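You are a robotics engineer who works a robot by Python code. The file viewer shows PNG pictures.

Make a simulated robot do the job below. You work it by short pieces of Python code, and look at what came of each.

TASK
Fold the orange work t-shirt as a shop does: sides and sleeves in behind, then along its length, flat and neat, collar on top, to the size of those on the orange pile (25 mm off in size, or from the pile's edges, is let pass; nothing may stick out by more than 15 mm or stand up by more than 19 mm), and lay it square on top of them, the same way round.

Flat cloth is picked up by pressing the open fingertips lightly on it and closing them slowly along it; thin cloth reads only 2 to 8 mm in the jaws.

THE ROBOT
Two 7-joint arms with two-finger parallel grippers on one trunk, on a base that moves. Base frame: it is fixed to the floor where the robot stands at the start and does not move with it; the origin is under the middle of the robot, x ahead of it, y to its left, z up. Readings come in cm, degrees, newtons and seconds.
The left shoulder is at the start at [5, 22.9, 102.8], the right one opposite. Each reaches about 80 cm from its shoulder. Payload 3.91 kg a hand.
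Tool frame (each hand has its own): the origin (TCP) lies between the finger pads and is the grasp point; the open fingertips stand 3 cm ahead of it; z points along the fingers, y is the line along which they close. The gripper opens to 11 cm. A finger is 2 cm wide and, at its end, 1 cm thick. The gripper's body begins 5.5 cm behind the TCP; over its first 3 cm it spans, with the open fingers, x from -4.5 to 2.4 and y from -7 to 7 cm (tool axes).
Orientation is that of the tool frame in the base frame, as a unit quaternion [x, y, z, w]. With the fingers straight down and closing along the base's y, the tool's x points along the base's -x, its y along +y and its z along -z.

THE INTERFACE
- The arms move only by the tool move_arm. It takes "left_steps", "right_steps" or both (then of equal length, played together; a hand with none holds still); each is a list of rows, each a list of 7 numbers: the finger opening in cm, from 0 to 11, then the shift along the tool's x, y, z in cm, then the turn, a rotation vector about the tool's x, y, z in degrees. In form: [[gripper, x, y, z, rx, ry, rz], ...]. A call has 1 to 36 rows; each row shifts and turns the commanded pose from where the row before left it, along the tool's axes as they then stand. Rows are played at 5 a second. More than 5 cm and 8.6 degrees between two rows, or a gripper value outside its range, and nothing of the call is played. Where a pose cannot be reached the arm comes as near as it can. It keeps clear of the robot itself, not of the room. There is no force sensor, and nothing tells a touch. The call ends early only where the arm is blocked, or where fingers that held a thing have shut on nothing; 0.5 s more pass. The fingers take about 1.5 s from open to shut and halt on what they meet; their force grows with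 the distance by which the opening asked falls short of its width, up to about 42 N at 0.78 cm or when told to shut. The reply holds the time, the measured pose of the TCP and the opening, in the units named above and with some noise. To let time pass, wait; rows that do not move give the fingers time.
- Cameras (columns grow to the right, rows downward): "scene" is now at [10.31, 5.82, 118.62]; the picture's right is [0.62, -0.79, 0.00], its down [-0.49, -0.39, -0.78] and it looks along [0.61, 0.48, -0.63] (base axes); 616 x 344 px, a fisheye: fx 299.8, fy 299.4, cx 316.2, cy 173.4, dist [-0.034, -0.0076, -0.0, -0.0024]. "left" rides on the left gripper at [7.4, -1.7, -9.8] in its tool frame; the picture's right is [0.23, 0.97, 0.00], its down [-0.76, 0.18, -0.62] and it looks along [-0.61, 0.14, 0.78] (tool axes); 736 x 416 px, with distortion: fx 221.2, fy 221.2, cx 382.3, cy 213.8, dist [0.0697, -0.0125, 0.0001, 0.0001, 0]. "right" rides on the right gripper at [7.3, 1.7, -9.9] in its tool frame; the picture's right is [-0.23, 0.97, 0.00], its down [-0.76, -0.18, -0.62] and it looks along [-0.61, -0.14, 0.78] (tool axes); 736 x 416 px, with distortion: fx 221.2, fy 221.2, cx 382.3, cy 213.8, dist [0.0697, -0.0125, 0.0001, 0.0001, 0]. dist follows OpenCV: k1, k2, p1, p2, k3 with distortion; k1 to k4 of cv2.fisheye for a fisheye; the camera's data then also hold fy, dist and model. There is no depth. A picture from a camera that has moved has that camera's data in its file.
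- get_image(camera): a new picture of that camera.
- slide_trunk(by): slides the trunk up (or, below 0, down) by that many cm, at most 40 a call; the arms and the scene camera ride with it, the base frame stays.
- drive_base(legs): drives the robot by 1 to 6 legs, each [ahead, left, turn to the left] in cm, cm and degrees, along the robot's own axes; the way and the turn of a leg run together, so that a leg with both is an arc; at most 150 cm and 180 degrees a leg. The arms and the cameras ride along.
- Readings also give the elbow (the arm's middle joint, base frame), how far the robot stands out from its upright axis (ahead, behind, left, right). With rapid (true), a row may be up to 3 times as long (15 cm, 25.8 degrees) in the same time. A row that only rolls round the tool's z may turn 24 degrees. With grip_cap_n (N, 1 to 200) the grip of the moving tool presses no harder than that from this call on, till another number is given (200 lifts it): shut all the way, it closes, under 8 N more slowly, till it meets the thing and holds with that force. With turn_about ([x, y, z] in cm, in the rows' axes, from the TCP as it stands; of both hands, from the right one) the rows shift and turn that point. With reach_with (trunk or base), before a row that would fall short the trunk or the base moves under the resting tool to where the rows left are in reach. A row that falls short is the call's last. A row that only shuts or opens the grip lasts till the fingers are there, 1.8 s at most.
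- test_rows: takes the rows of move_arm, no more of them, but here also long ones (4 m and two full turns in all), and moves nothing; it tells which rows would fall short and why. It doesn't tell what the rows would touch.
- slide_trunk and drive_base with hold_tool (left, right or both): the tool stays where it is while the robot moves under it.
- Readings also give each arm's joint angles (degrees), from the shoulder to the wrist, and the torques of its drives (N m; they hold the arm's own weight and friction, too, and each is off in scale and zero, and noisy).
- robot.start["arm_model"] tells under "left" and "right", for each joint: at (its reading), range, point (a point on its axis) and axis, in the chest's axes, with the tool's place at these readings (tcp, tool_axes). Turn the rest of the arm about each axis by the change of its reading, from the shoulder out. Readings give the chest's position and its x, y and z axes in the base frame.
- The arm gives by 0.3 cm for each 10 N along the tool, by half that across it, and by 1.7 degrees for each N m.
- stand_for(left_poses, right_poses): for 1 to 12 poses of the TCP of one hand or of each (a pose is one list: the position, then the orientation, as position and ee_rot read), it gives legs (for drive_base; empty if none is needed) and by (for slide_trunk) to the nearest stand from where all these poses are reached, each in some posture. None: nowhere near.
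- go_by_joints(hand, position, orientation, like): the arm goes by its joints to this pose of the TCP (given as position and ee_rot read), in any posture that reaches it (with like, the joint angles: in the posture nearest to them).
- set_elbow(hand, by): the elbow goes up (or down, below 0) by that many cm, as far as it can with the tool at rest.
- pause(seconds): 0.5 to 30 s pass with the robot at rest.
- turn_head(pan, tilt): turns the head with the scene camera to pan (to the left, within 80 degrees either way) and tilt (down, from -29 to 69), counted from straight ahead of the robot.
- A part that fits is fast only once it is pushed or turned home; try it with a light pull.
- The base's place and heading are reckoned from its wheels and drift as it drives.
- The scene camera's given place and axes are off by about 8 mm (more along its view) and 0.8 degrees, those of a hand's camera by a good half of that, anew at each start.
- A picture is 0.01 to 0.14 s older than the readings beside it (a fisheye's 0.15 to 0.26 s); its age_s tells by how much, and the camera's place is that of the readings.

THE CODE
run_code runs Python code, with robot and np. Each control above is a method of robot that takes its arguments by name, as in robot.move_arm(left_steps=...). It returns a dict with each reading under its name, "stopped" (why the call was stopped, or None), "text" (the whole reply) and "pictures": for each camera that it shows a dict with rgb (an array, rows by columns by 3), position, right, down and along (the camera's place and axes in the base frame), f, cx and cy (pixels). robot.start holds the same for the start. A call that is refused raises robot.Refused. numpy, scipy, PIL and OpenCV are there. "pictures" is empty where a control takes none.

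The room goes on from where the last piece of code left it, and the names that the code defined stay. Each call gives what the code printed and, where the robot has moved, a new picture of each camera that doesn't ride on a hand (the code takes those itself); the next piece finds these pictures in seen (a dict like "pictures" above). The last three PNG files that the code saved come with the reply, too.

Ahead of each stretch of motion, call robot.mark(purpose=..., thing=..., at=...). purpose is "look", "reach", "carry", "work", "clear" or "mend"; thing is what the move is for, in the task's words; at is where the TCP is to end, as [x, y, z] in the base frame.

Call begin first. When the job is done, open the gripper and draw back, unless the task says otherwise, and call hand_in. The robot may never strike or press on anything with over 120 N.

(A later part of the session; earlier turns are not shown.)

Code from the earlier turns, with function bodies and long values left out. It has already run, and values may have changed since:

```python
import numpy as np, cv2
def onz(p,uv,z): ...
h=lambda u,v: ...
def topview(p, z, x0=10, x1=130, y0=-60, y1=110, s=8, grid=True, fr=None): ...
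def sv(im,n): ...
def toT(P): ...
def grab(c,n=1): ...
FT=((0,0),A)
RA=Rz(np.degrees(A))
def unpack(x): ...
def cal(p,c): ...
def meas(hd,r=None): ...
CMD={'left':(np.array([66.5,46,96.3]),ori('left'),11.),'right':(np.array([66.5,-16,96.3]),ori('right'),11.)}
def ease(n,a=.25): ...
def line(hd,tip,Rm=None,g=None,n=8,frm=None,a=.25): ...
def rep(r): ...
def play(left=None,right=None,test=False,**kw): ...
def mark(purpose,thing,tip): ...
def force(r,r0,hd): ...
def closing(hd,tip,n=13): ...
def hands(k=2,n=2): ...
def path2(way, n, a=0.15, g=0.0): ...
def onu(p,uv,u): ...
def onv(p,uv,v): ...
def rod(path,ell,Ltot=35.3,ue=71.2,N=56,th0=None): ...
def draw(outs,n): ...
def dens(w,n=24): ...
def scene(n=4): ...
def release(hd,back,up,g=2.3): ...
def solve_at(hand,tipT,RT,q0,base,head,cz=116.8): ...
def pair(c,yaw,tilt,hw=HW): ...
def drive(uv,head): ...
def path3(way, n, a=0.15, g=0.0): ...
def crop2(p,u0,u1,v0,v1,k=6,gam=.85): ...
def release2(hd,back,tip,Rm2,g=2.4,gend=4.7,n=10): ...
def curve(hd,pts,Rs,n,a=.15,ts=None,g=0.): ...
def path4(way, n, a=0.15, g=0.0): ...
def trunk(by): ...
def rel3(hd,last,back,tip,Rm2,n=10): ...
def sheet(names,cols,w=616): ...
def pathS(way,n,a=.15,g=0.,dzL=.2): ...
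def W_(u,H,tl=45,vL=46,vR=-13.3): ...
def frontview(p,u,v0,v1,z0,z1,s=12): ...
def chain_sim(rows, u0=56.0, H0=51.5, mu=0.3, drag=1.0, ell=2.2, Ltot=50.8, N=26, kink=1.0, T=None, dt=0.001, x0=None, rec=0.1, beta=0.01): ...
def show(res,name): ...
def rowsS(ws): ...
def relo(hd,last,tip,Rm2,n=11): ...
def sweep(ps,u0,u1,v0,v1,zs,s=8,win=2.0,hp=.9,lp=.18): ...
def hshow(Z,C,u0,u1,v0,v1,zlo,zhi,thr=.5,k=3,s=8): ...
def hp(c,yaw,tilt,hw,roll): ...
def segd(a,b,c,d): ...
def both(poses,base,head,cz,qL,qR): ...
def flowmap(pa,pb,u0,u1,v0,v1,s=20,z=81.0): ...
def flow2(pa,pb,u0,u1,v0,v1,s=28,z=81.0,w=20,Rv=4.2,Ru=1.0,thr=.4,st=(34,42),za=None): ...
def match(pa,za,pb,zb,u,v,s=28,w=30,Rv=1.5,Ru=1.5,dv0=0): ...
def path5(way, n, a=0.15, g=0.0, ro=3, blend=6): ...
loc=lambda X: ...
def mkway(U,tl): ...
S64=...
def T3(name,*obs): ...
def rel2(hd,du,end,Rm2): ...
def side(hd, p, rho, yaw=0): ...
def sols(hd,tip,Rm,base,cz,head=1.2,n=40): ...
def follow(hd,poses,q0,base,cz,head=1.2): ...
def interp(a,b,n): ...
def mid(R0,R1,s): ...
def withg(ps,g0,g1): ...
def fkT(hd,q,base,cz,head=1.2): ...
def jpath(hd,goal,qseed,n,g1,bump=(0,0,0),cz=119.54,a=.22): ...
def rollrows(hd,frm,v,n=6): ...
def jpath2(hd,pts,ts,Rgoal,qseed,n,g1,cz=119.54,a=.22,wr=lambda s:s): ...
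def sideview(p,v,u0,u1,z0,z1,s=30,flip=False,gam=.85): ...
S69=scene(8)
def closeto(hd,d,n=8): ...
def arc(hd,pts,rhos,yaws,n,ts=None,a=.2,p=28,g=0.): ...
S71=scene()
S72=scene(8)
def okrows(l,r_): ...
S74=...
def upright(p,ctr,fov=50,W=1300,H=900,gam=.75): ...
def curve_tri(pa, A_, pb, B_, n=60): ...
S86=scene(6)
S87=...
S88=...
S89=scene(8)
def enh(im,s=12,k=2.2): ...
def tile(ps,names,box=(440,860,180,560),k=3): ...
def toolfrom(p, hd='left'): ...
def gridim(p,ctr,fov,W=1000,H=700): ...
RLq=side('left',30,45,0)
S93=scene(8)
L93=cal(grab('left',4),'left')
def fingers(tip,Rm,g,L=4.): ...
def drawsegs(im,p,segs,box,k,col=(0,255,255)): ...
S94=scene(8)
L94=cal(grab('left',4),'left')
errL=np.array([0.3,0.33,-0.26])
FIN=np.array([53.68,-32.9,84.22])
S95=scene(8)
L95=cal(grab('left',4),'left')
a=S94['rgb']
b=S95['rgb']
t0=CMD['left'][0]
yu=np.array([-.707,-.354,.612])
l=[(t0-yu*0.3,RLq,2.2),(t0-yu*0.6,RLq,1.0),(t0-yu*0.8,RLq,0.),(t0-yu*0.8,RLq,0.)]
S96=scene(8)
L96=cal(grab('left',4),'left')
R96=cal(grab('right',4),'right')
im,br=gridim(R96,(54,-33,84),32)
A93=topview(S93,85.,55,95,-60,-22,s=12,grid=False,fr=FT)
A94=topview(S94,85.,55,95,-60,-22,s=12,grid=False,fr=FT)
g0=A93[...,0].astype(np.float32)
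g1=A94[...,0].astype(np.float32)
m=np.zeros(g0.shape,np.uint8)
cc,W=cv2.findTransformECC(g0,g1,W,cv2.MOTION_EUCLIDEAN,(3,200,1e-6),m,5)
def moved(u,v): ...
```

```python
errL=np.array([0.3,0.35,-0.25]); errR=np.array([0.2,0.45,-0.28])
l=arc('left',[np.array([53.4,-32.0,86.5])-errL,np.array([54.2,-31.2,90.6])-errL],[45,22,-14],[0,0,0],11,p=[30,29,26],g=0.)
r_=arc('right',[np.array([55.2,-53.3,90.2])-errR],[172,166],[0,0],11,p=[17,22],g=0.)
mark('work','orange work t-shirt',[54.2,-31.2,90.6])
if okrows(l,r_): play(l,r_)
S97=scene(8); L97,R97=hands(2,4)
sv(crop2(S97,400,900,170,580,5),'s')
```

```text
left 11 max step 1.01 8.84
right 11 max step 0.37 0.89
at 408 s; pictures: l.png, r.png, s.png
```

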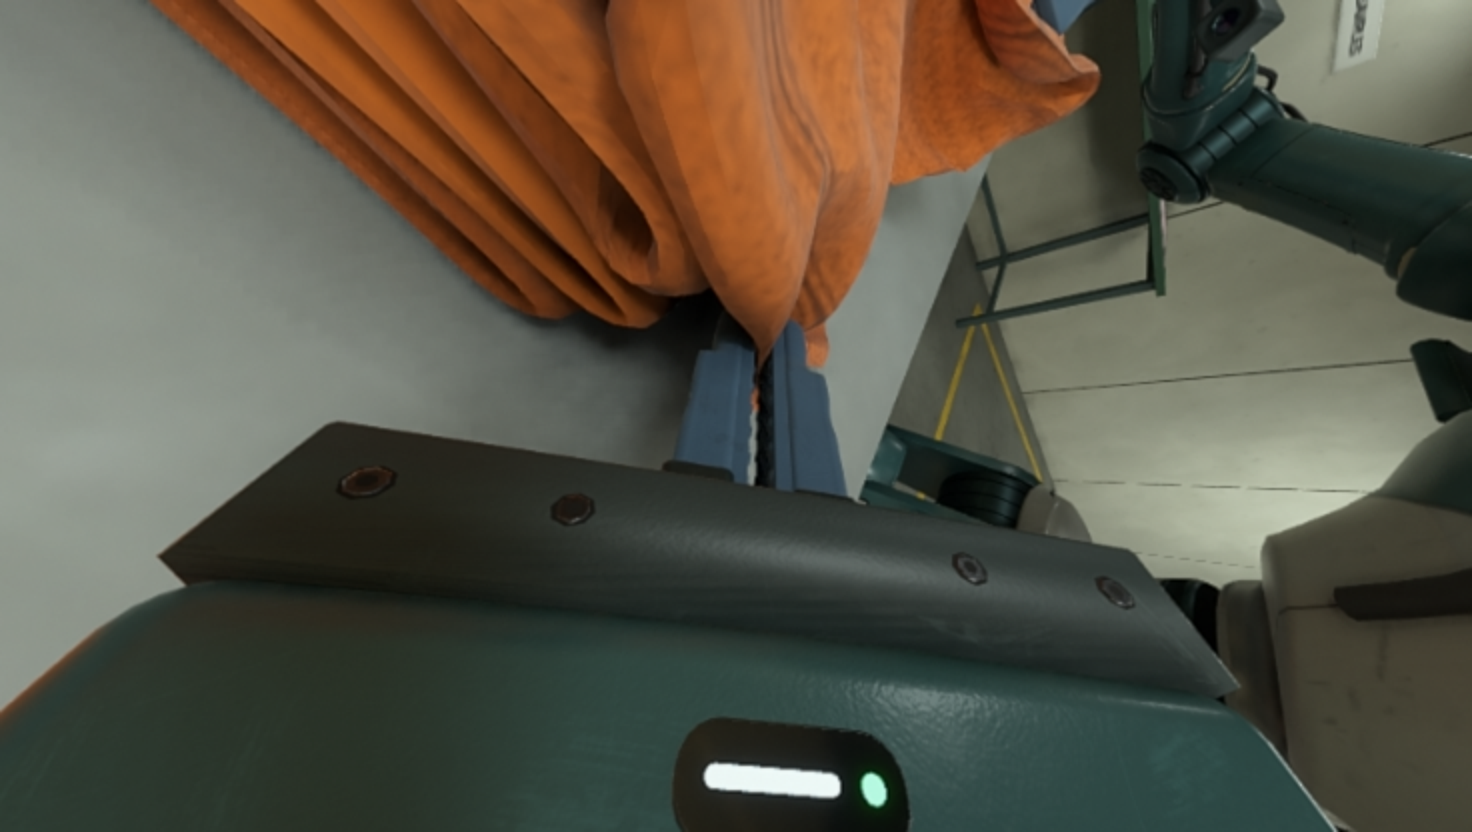

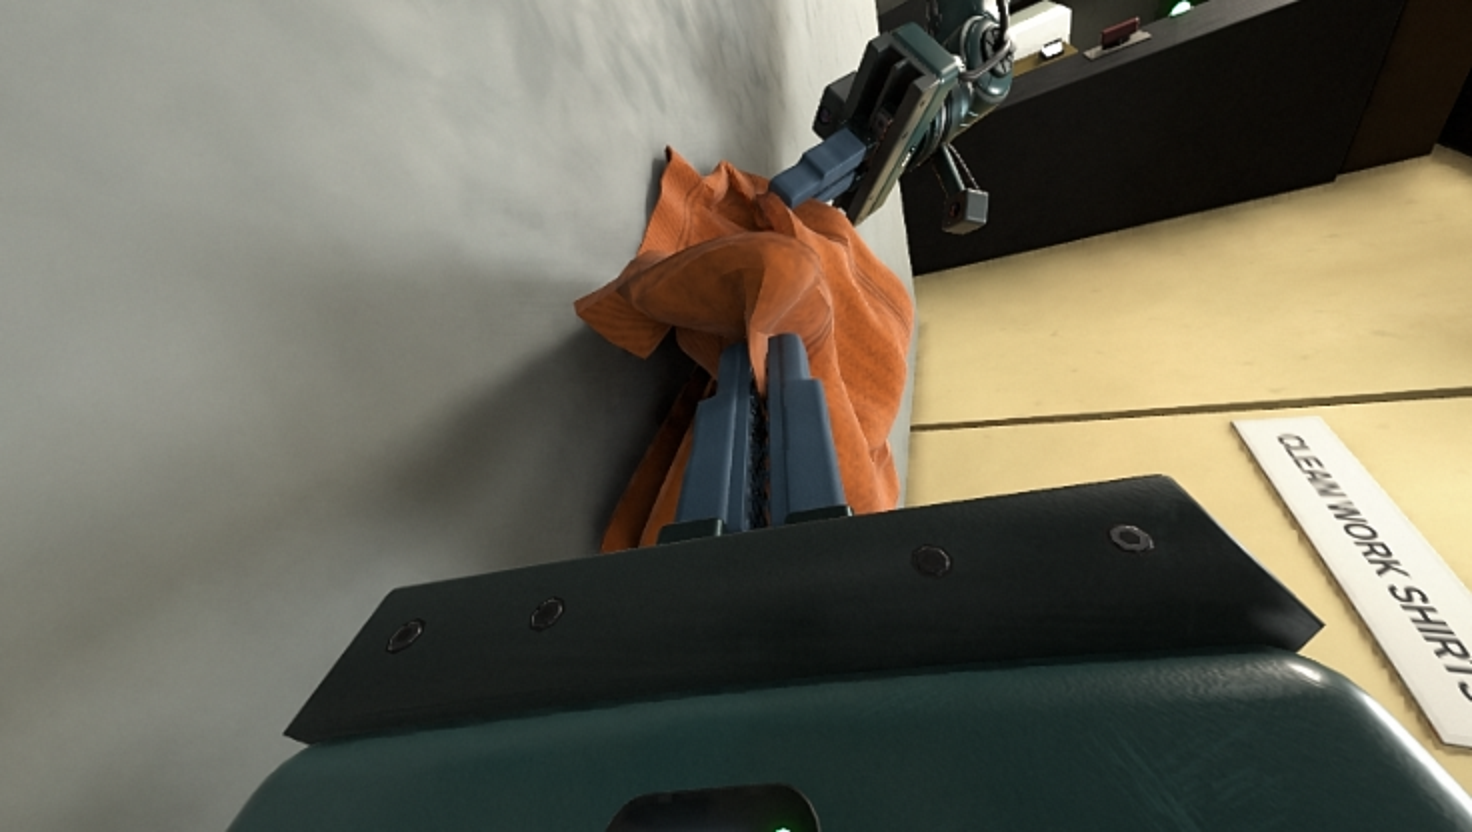

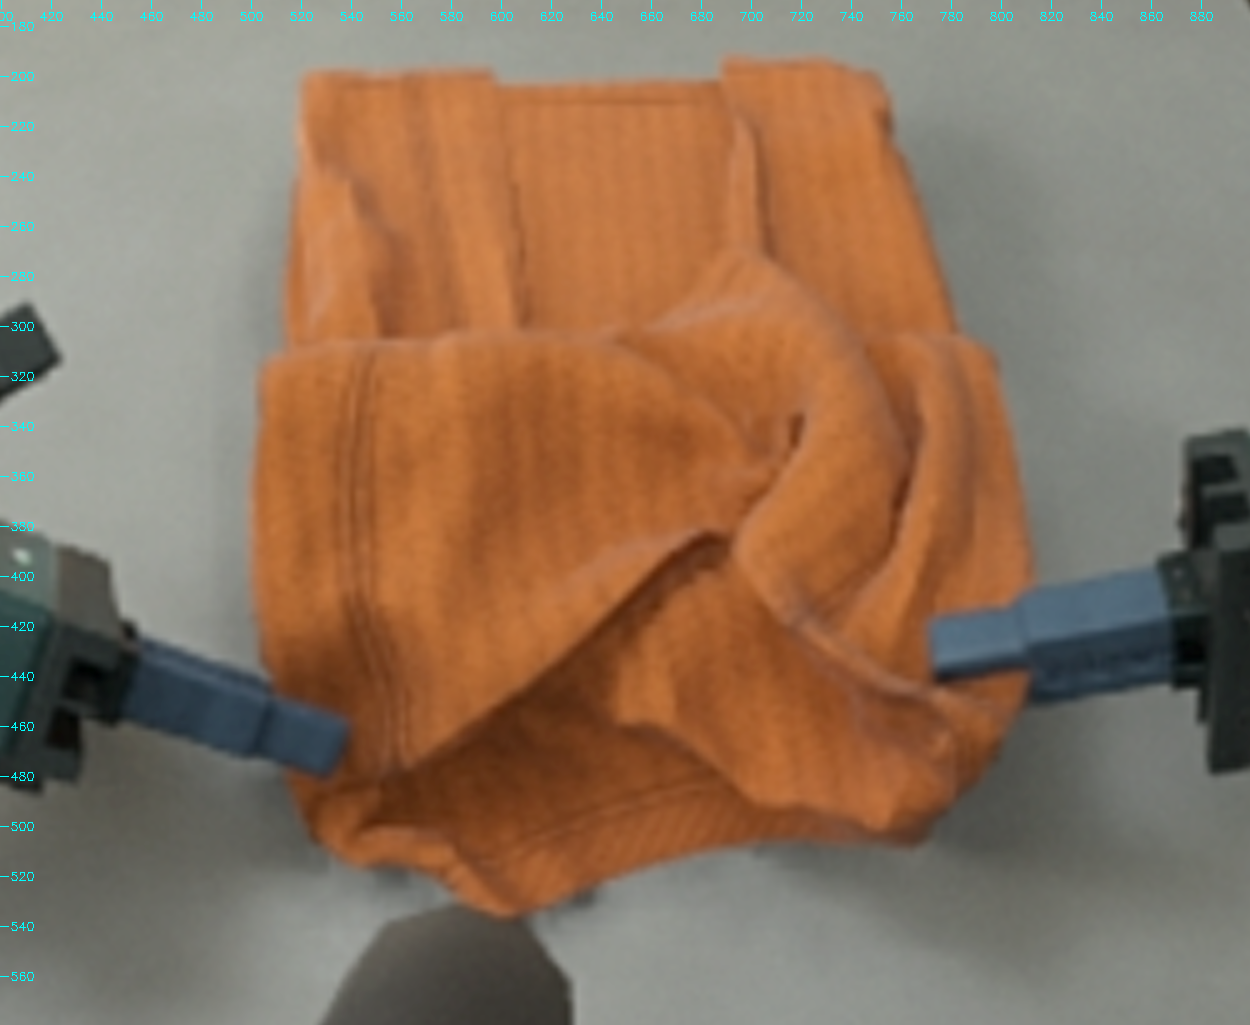

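```python
l=arc('left',[np.array([53.4,-32.0,86.5])-errL,np.array([54.2,-31.2,90.6])-errL],[45,22,-14],[0,0,0],12,p=[30,29,26],g=0.)
r_=arc('right',[np.array([55.2,-53.3,90.2])-errR],[172,166],[0,0],12,p=[17,22],g=0.)
if okrows(l,r_): play(l,r_)
S97=scene(8); L97,R97=hands(2,4)
sv(crop2(S97,400,900,170,580,5),'s')
```

```text
left 12 max step 0.94 8.18
right 12 max step 0.34 0.81
every row is in reach
t 411.2 stopped None chest z 112.13
  left tip [ 54.13 -31.27  90.63] err [ 0.23  0.28 -0.22] rot [-0.1 -0.4 -0.3] g 0.36 q [57, 66, -76, 120, -50, 41, 33] tq [9.22, 3.35, 5.63, 1.4, 0.56, -0.32, 0.03]
  right tip [ 55.18 -53.25  90.24] err [ 0.18  0.5  -0.24] rot [ 0.4 -0.9  0.2] g 0.34 q [12, 61, -23, 116, -58, 60, -147] tq [6.24, 7.92, 4.95, 2.34, 0.52, -0.52, 0.16]
at 411 s; pictures: scene, l.png, r.png, s.png
```

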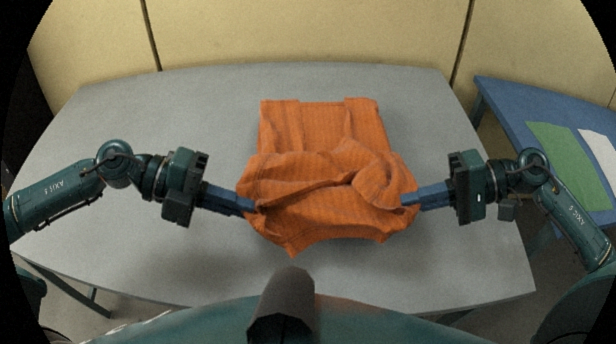

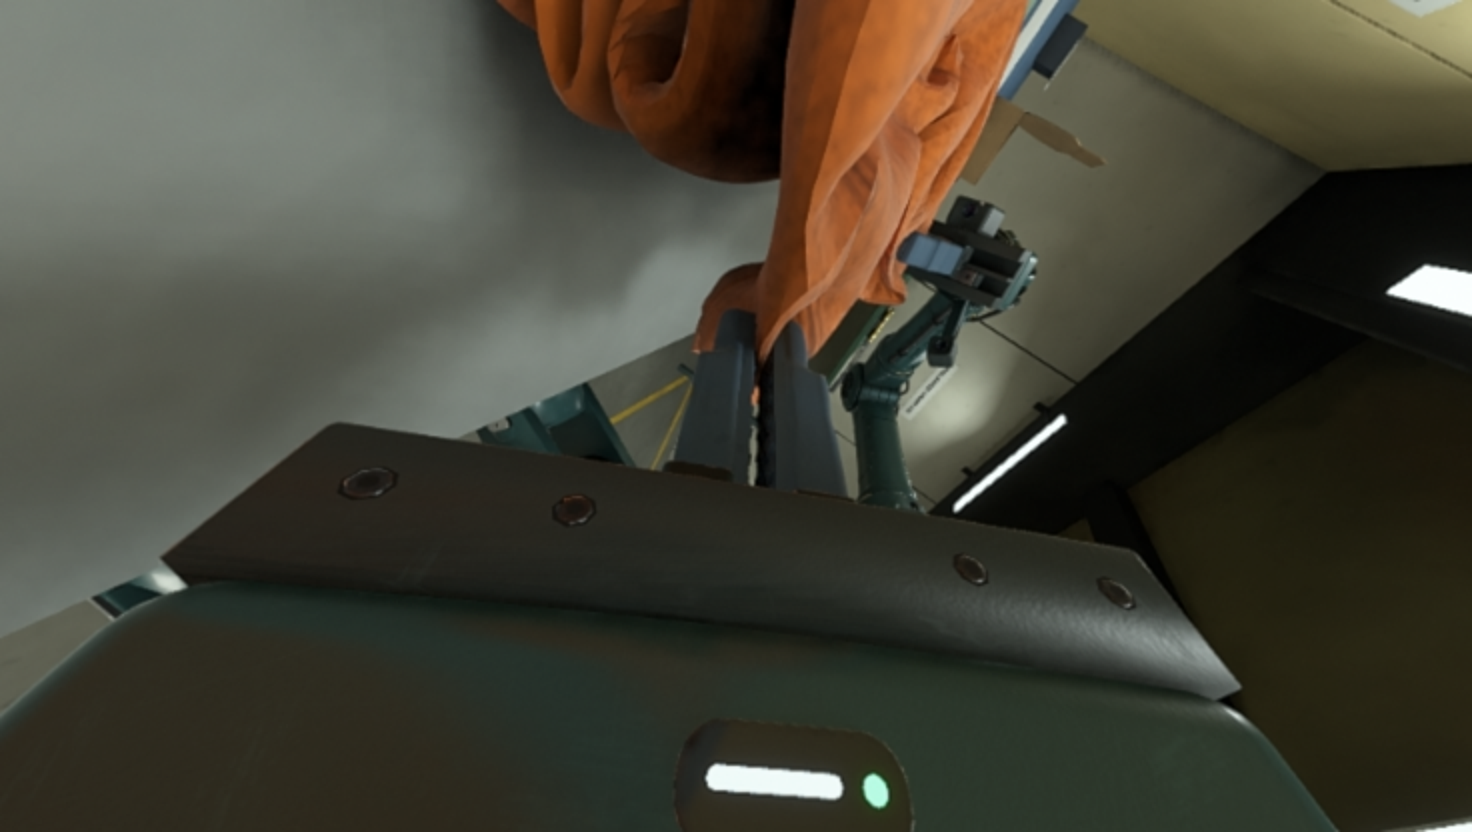

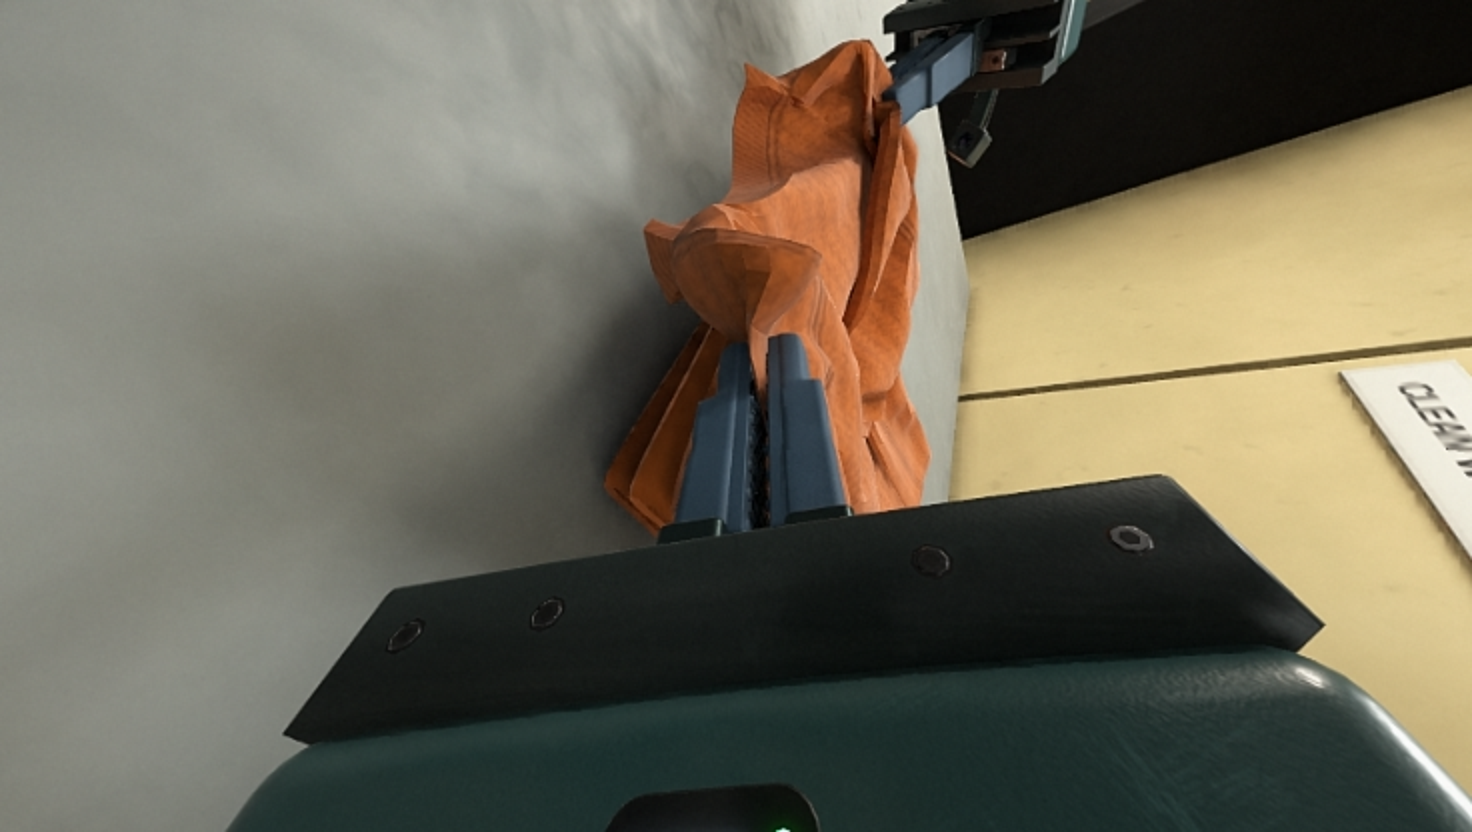

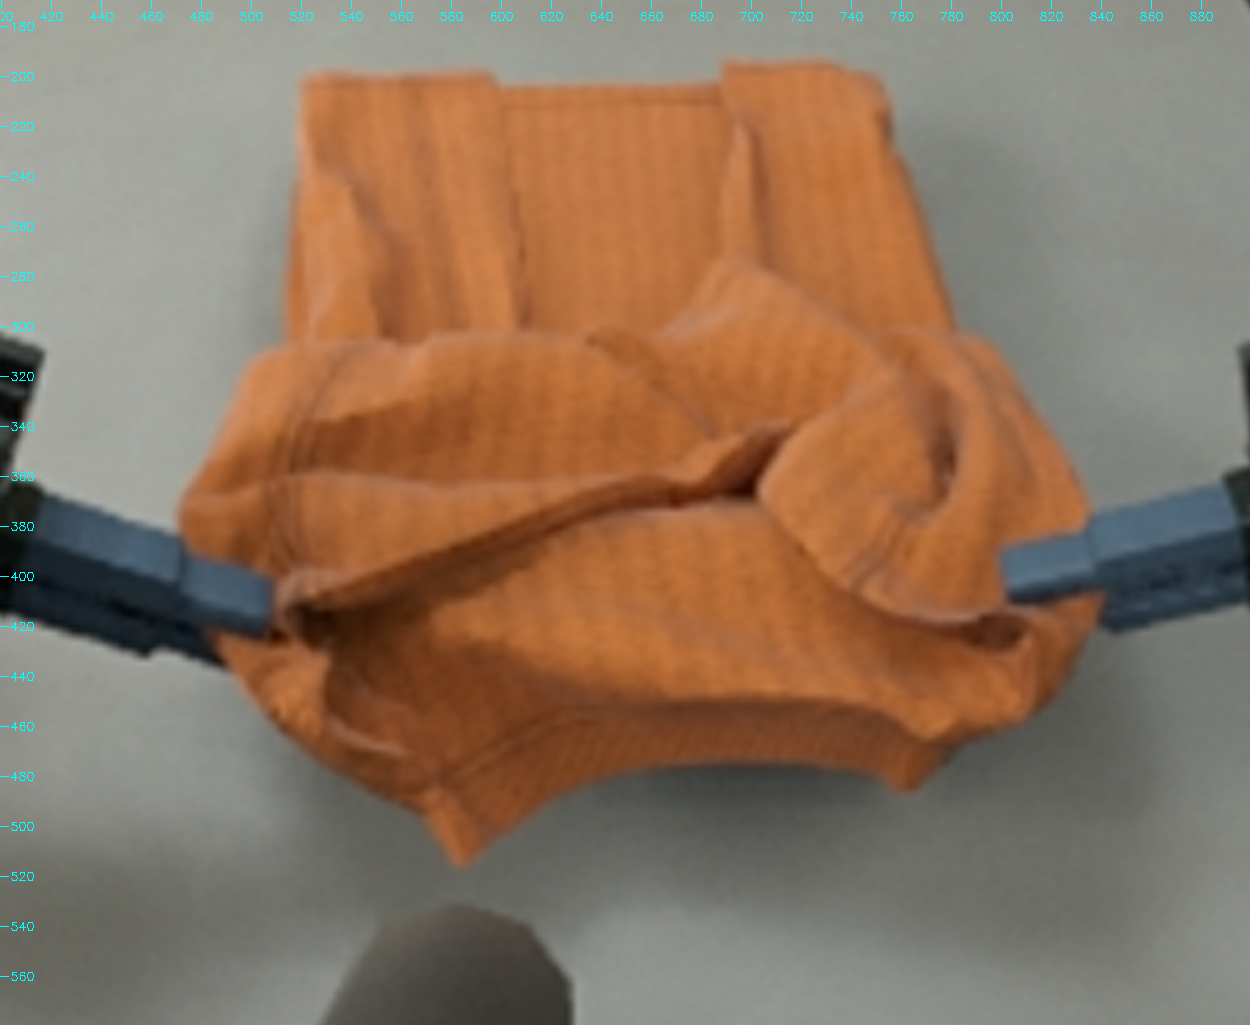

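```python
S97=scene(12); R97=cal(grab('right',8),'right'); L97=cal(grab('left',8),'left')
sv(crop2(S97,450,680,330,530,10,.7),'a')
im,br=gridim(R97,(53,-35,88),38,1200,900); sv(im,'b')
im,bl=gridim(L97,(55,-35,89),62,1200,900); sv(im,'c')
```

```text
at 411 s; pictures: a.png, b.png, c.png
```

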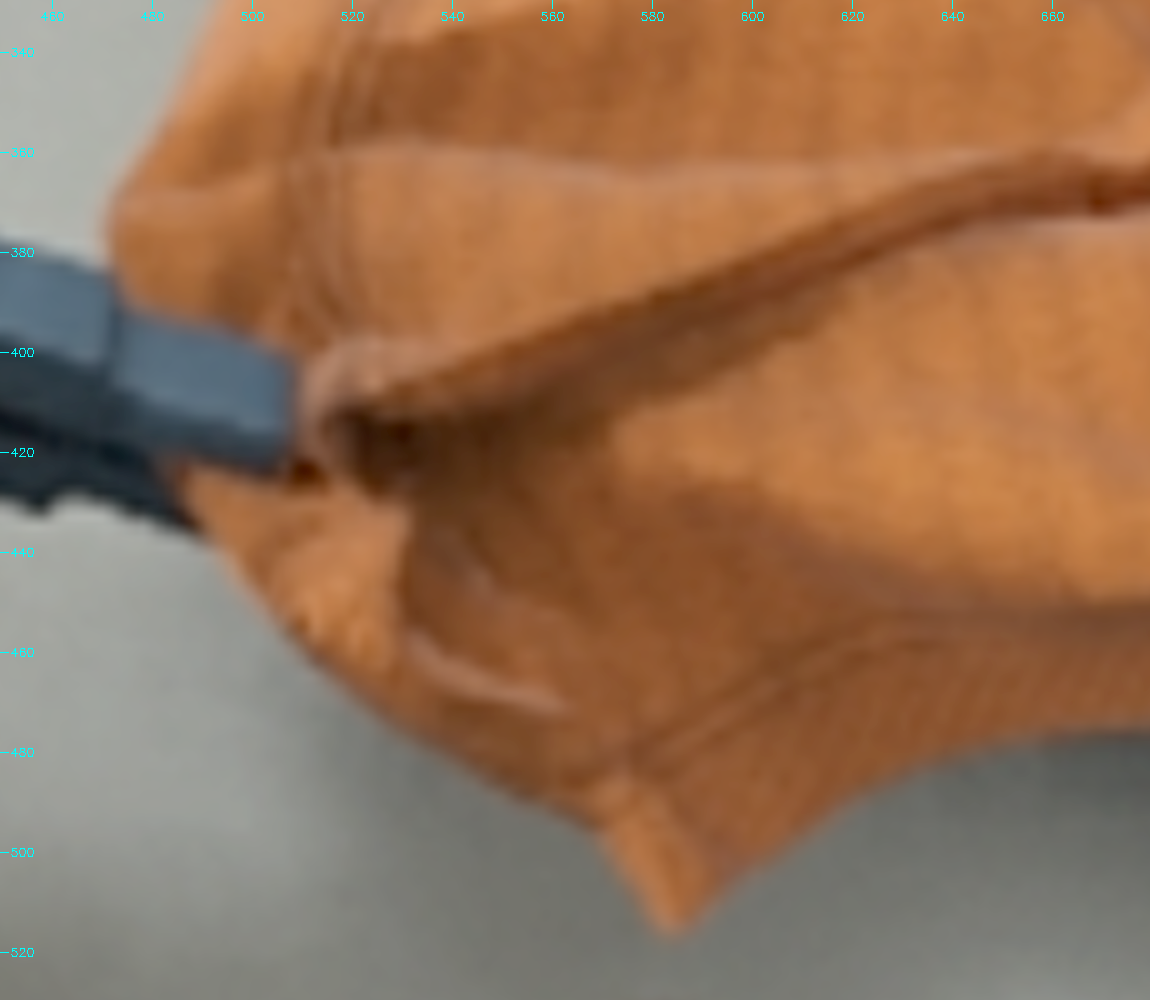

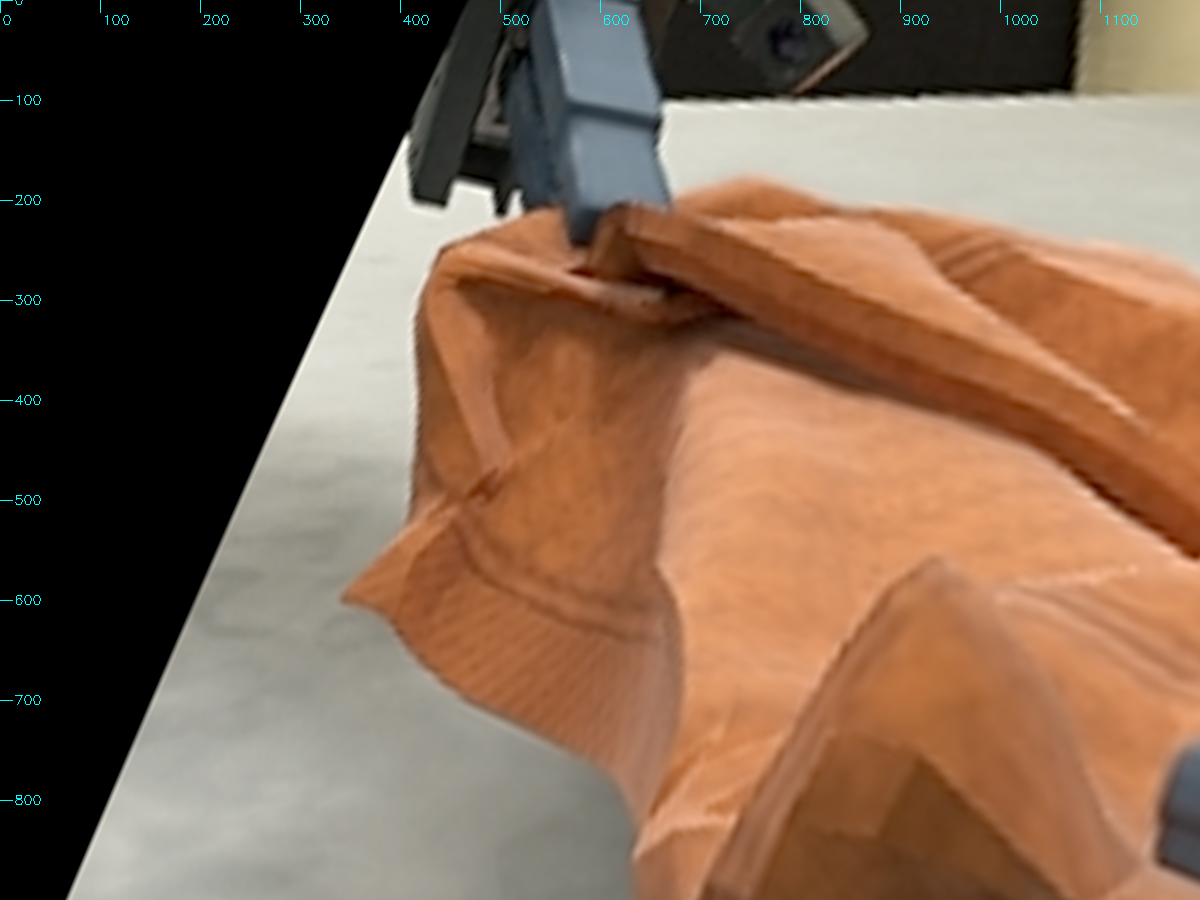

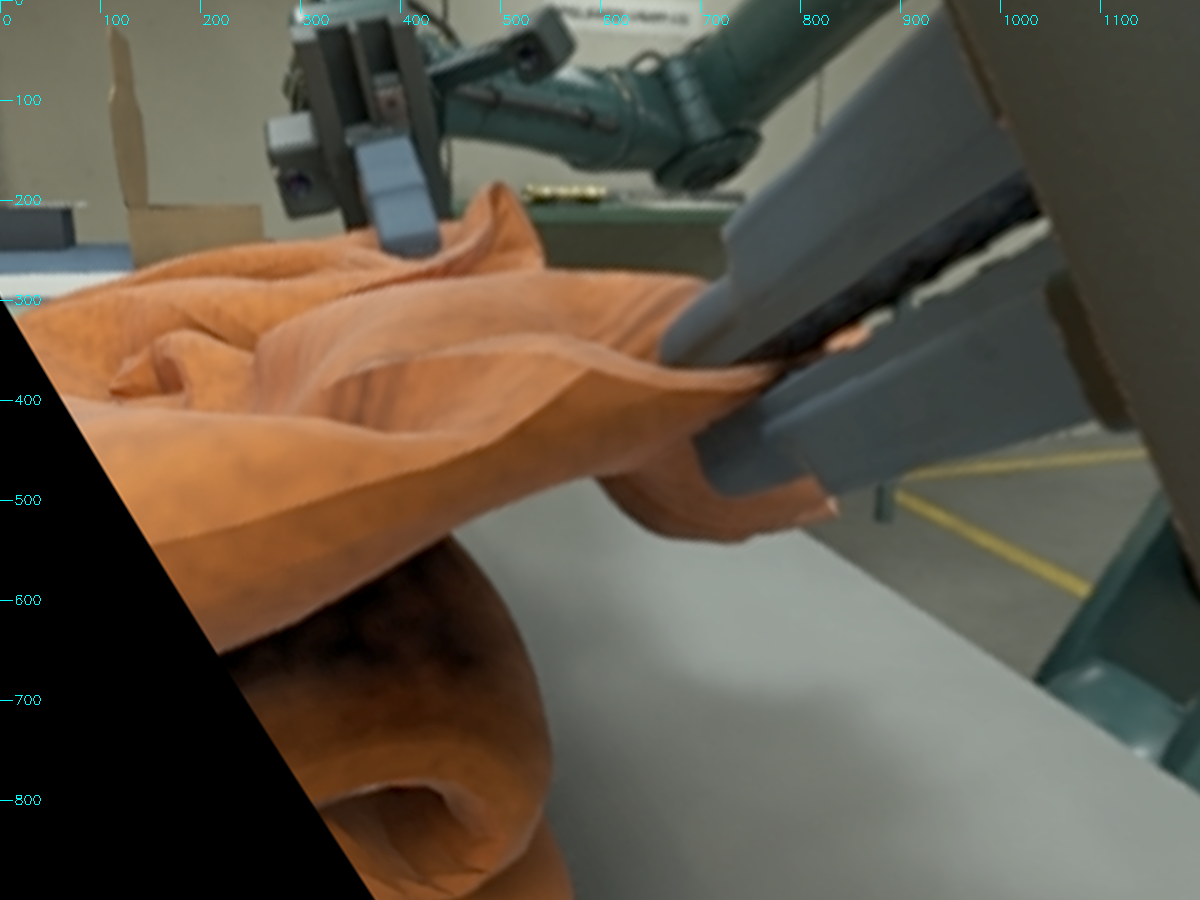

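```python
N=T3('neck',(S97,(573,486)),(R97,br(445,510)))
C=T3('tip',(S97,(584,516)),(R97,br(345,600)))
K=T3('corner',(S97,(510,456)),(R97,br(440,252)))
Sp=T3('sh',(S97,(520,410)),(R97,br(625,215)))
t,Rm=meas('left'); F=t-2.3*Rm[:,2]; print('fold in jaws',F.round(1),'tip',t.round(1))
print('neck-corner',np.linalg.norm(N-K),'corner-fold',np.linalg.norm(K-F),'neck-fold',np.linalg.norm(N-F),'neck-tip',np.linalg.norm(N-t),'corner-sh',np.linalg.norm(K-Sp),'sh-tip',np.linalg.norm(Sp-t))
tr,Rr=meas('right'); Fr=tr-3*Rr[:,2]
N2=T3('neckR',(S97,(770,464)),(R97,(690,235))); print(Fr.round(1),np.linalg.norm(N2-N))
```

```text
neck [ 50.2 -36.5  87.6] [0.01, 0.01]
tip [ 48.4 -37.3  86.4] [0.05, 0.05]
corner [ 50.5 -32.4  91.1] [0.02, 0.02]
sh [ 53.8 -32.8  91.8] [0.05, 0.05]
fold in jaws [ 54.1 -29.2  91.6] tip [ 54.1 -31.3  90.6]
neck-corner 5.390898709113928 corner-fold 4.902102326354326 neck-fold 9.22323685217876 neck-tip 7.215909037826702 corner-sh 3.475564335937734 sh-tip 1.8945794258829236
neckR [ 51.5 -50.8  88.4] [0.12, 0.12]
[ 55.2 -56.   91.4] 14.45005072423565
at 411 s; pictures: none, as the robot has not moved
```

```python
for k in ['85','86','87','88','89']:
    tl_,Rl_=toolfrom(globals()['L'+k],'left') if False else (None,None)
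def toolfrom(p,hd):
    p0=L97 if hd=='left' else R97; t0,R0=meas(hd)
    C=lambda q:(toT(q['position']),RA.T@np.array([q['right'],q['down'],q['along']]).T)
    c0,K0=C(p0); c,K=C(p); D=K@K0.T
    return c+D@(t0-c0),D@R0
ims=[];ims2=[]
for k in ['85','86','87','88','89']:
    for hd,pre in (('left','L'),('right','R')):
        if pre+k in globals():
            t,Rm=toolfrom(globals()[pre+k],hd); print(k,hd,t.round(1),Rm[:,2].round(2),Rm[:,0].round(2))
for k in ['86','87','88','89']:
    im,_=upright(globals()['R'+k],(54,-50,87),fov=75,W=700,H=500); cv2.putText(im,'R'+k,(20,40),0,1,(255,255,255),2); ims.append(im)
    im,_=upright(globals()['L'+k],(54,-50,87),fov=75,W=700,H=500); cv2.putText(im,'L'+k,(20,40),0,1,(255,255,255),2); ims2.append(im)
sv(np.vstack([np.hstack(ims[:2]),np.hstack(ims[2:])]),'a'); sv(np.vstack([np.hstack(ims2[:2]),np.hstack(ims2[2:])]),'b')
sv(tile([S86,S87,S88,S89],['S86','S87','S88','S89'],box=(620,900,300,530),k=5),'c')
```

```text
85 left [ 55.2 -50.2  90.8] [ 0.11 -0.76 -0.64] [-0.97 -0.22  0.1 ]
86 left [ 56.5 -50.4  90.9] [ 0.11 -0.76 -0.64] [-0.97 -0.22  0.1 ]
86 right [ 55.4 -53.2  91.4] [-0.    0.98 -0.21] [-0.99  0.02  0.12]
87 left [ 56.4 -46.4  89.5] [ 0.11 -0.76 -0.64] [-0.97 -0.22  0.1 ]
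87 right [ 55.2 -56.7  87.8] [ 0.    0.95 -0.3 ] [-1.    0.03  0.09]
88 left [ 56.4 -46.5  89.5] [ 0.11 -0.76 -0.64] [-0.97 -0.22  0.1 ]
88 right [ 53.8 -48.6  87.3] [ 0.    0.96 -0.29] [-0.99  0.04  0.12]
89 left [ 56.2 -44.7  88.8] [ 0.11 -0.76 -0.64] [-0.97 -0.22  0.1 ]
89 right [ 53.8 -48.5  88.3] [ 0.    0.96 -0.29] [-0.99  0.04  0.12]
at 411 s; pictures: a.png, b.png, c.png
```

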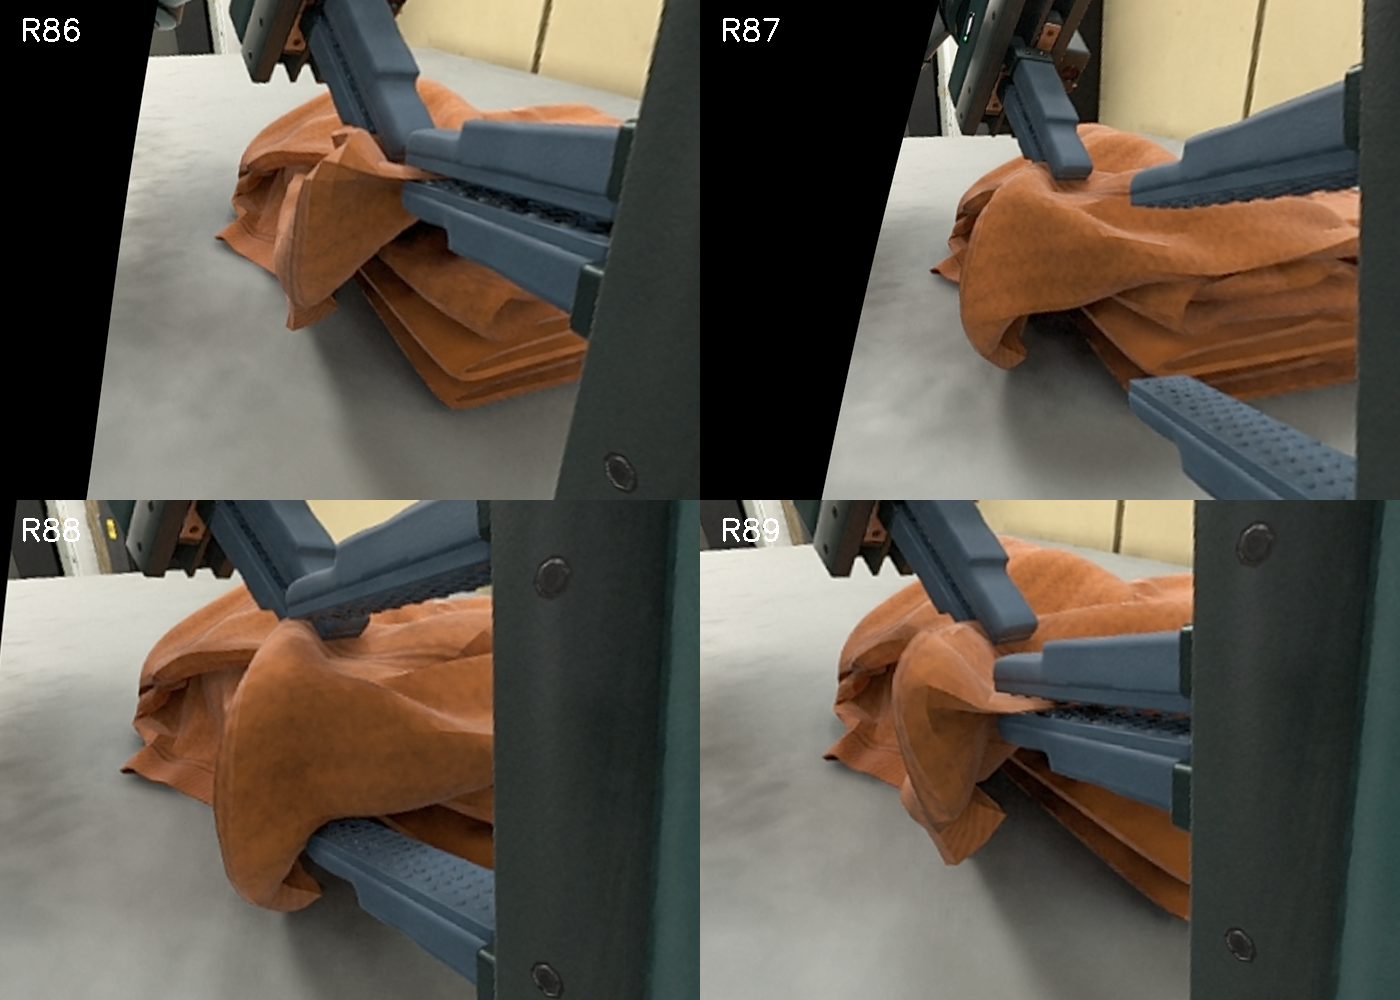

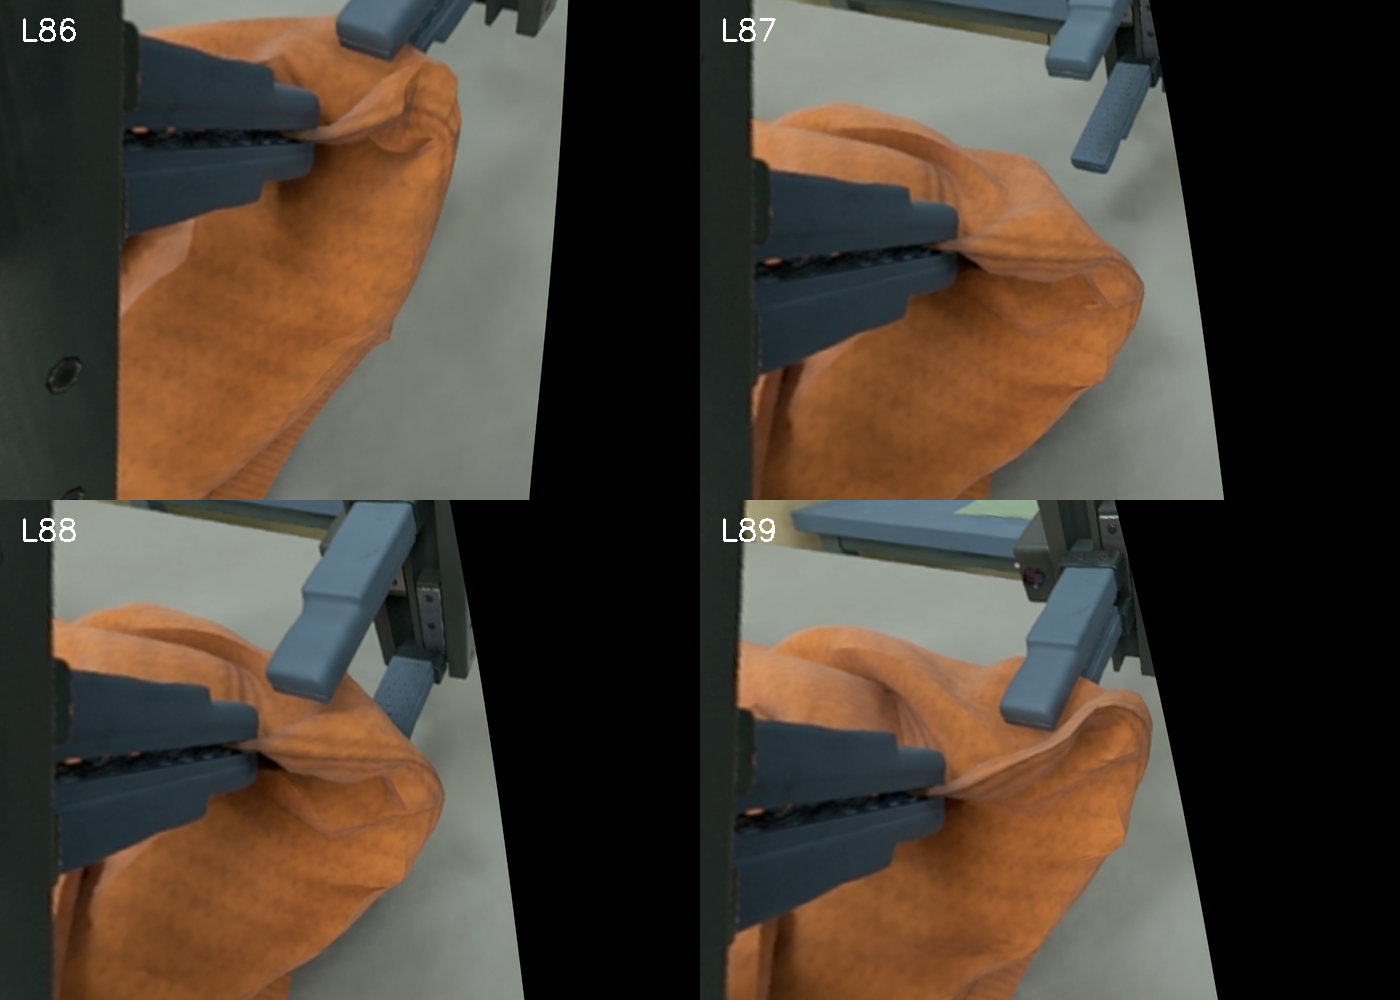

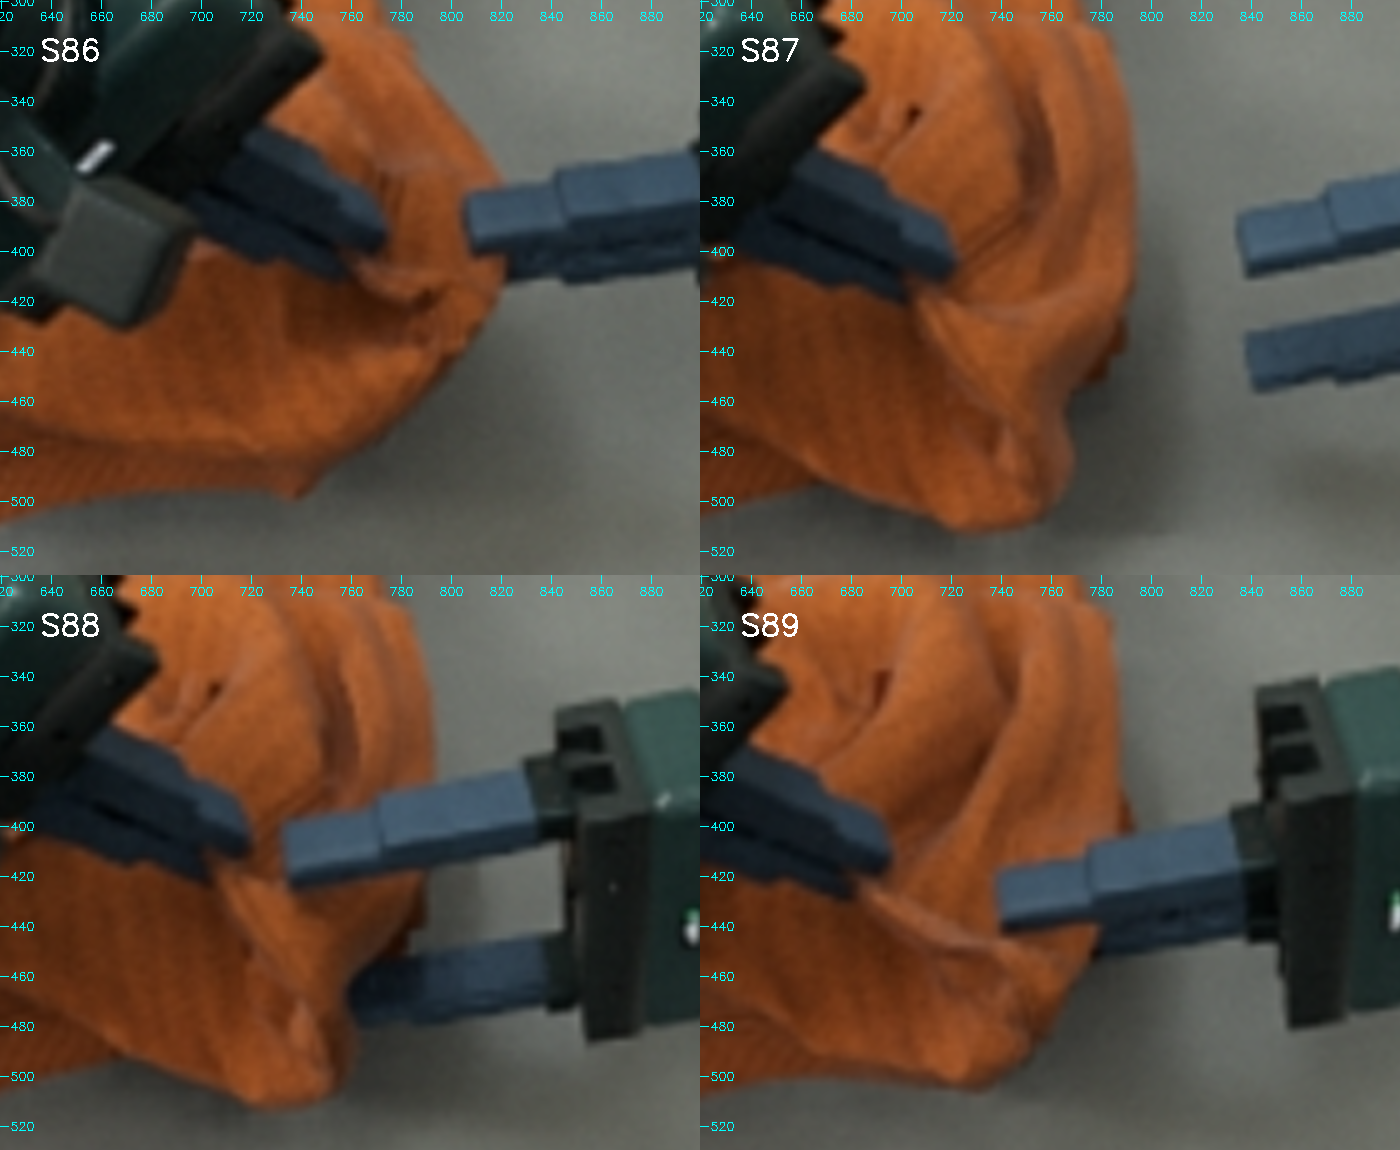

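```python
sv(np.hstack([topview(S69,86.,52,98,-60,-20,s=18,fr=FT),topview(S64,83.,52,98,-60,-20,s=18,fr=FT)]),'a')
for z in (87.5,88.5,89.5): print(z,toT(onz(S97,h(500,313),z)[0]).round(1),toT(onz(S97,h(600,304),z)[0]).round(1),toT(onz(S97,h(790,306),z)[0]).round(1))
for k in ['70','71','72','73','74']:
    for hd,pre in (('left','L'),('right','R')):
        if pre+k in globals():
            t,Rm=toolfrom(globals()[pre+k],hd); print(k,hd,t.round(1),Rm[:,2].round(2),Rm[:,0].round(2))
sv(tile([S69,S71,S72,S74],['S69','S71','S72','S74'],box=(420,860,130,480),k=3),'b')
```

```text
87.5 [ 67.7 -28.2  87.5] [ 69.  -37.4  87.5] [ 69.1 -55.2  87.5]
88.5 [ 66.8 -28.6  88.5] [ 68.  -37.5  88.5] [ 68.1 -54.8  88.5]
89.5 [ 65.8 -28.9  89.5] [ 66.9 -37.6  89.5] [ 67.1 -54.5  89.5]
70 left [ 82.7 -28.5  87.6] [ 0.23 -0.86 -0.47] [0.97 0.25 0.01]
70 right [ 84.4 -53.   86.3] [ 0.24  0.85 -0.47] [ 0.97 -0.26  0.02]
71 left [ 82.7 -28.5  87.2] [ 0.23 -0.86 -0.47] [0.97 0.25 0.01]
71 right [ 84.4 -52.8  86.1] [ 0.24  0.85 -0.47] [ 0.97 -0.26  0.01]
72 right [ 84.2 -54.5  87.2] [ 0.24  0.85 -0.47] [ 0.97 -0.26  0.02]
73 right [ 84.3 -53.   87.6] [ 0.24  0.85 -0.47] [ 0.97 -0.26  0.01]
74 left [ 77.5 -28.4  94.9] [ 0.2  -0.86 -0.46] [ 0.3  -0.4   0.87]
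74 right [ 78.3 -53.2  94.8] [ 0.2   0.86 -0.47] [0.29 0.4  0.87]
at 411 s; pictures: a.png, b.png
```

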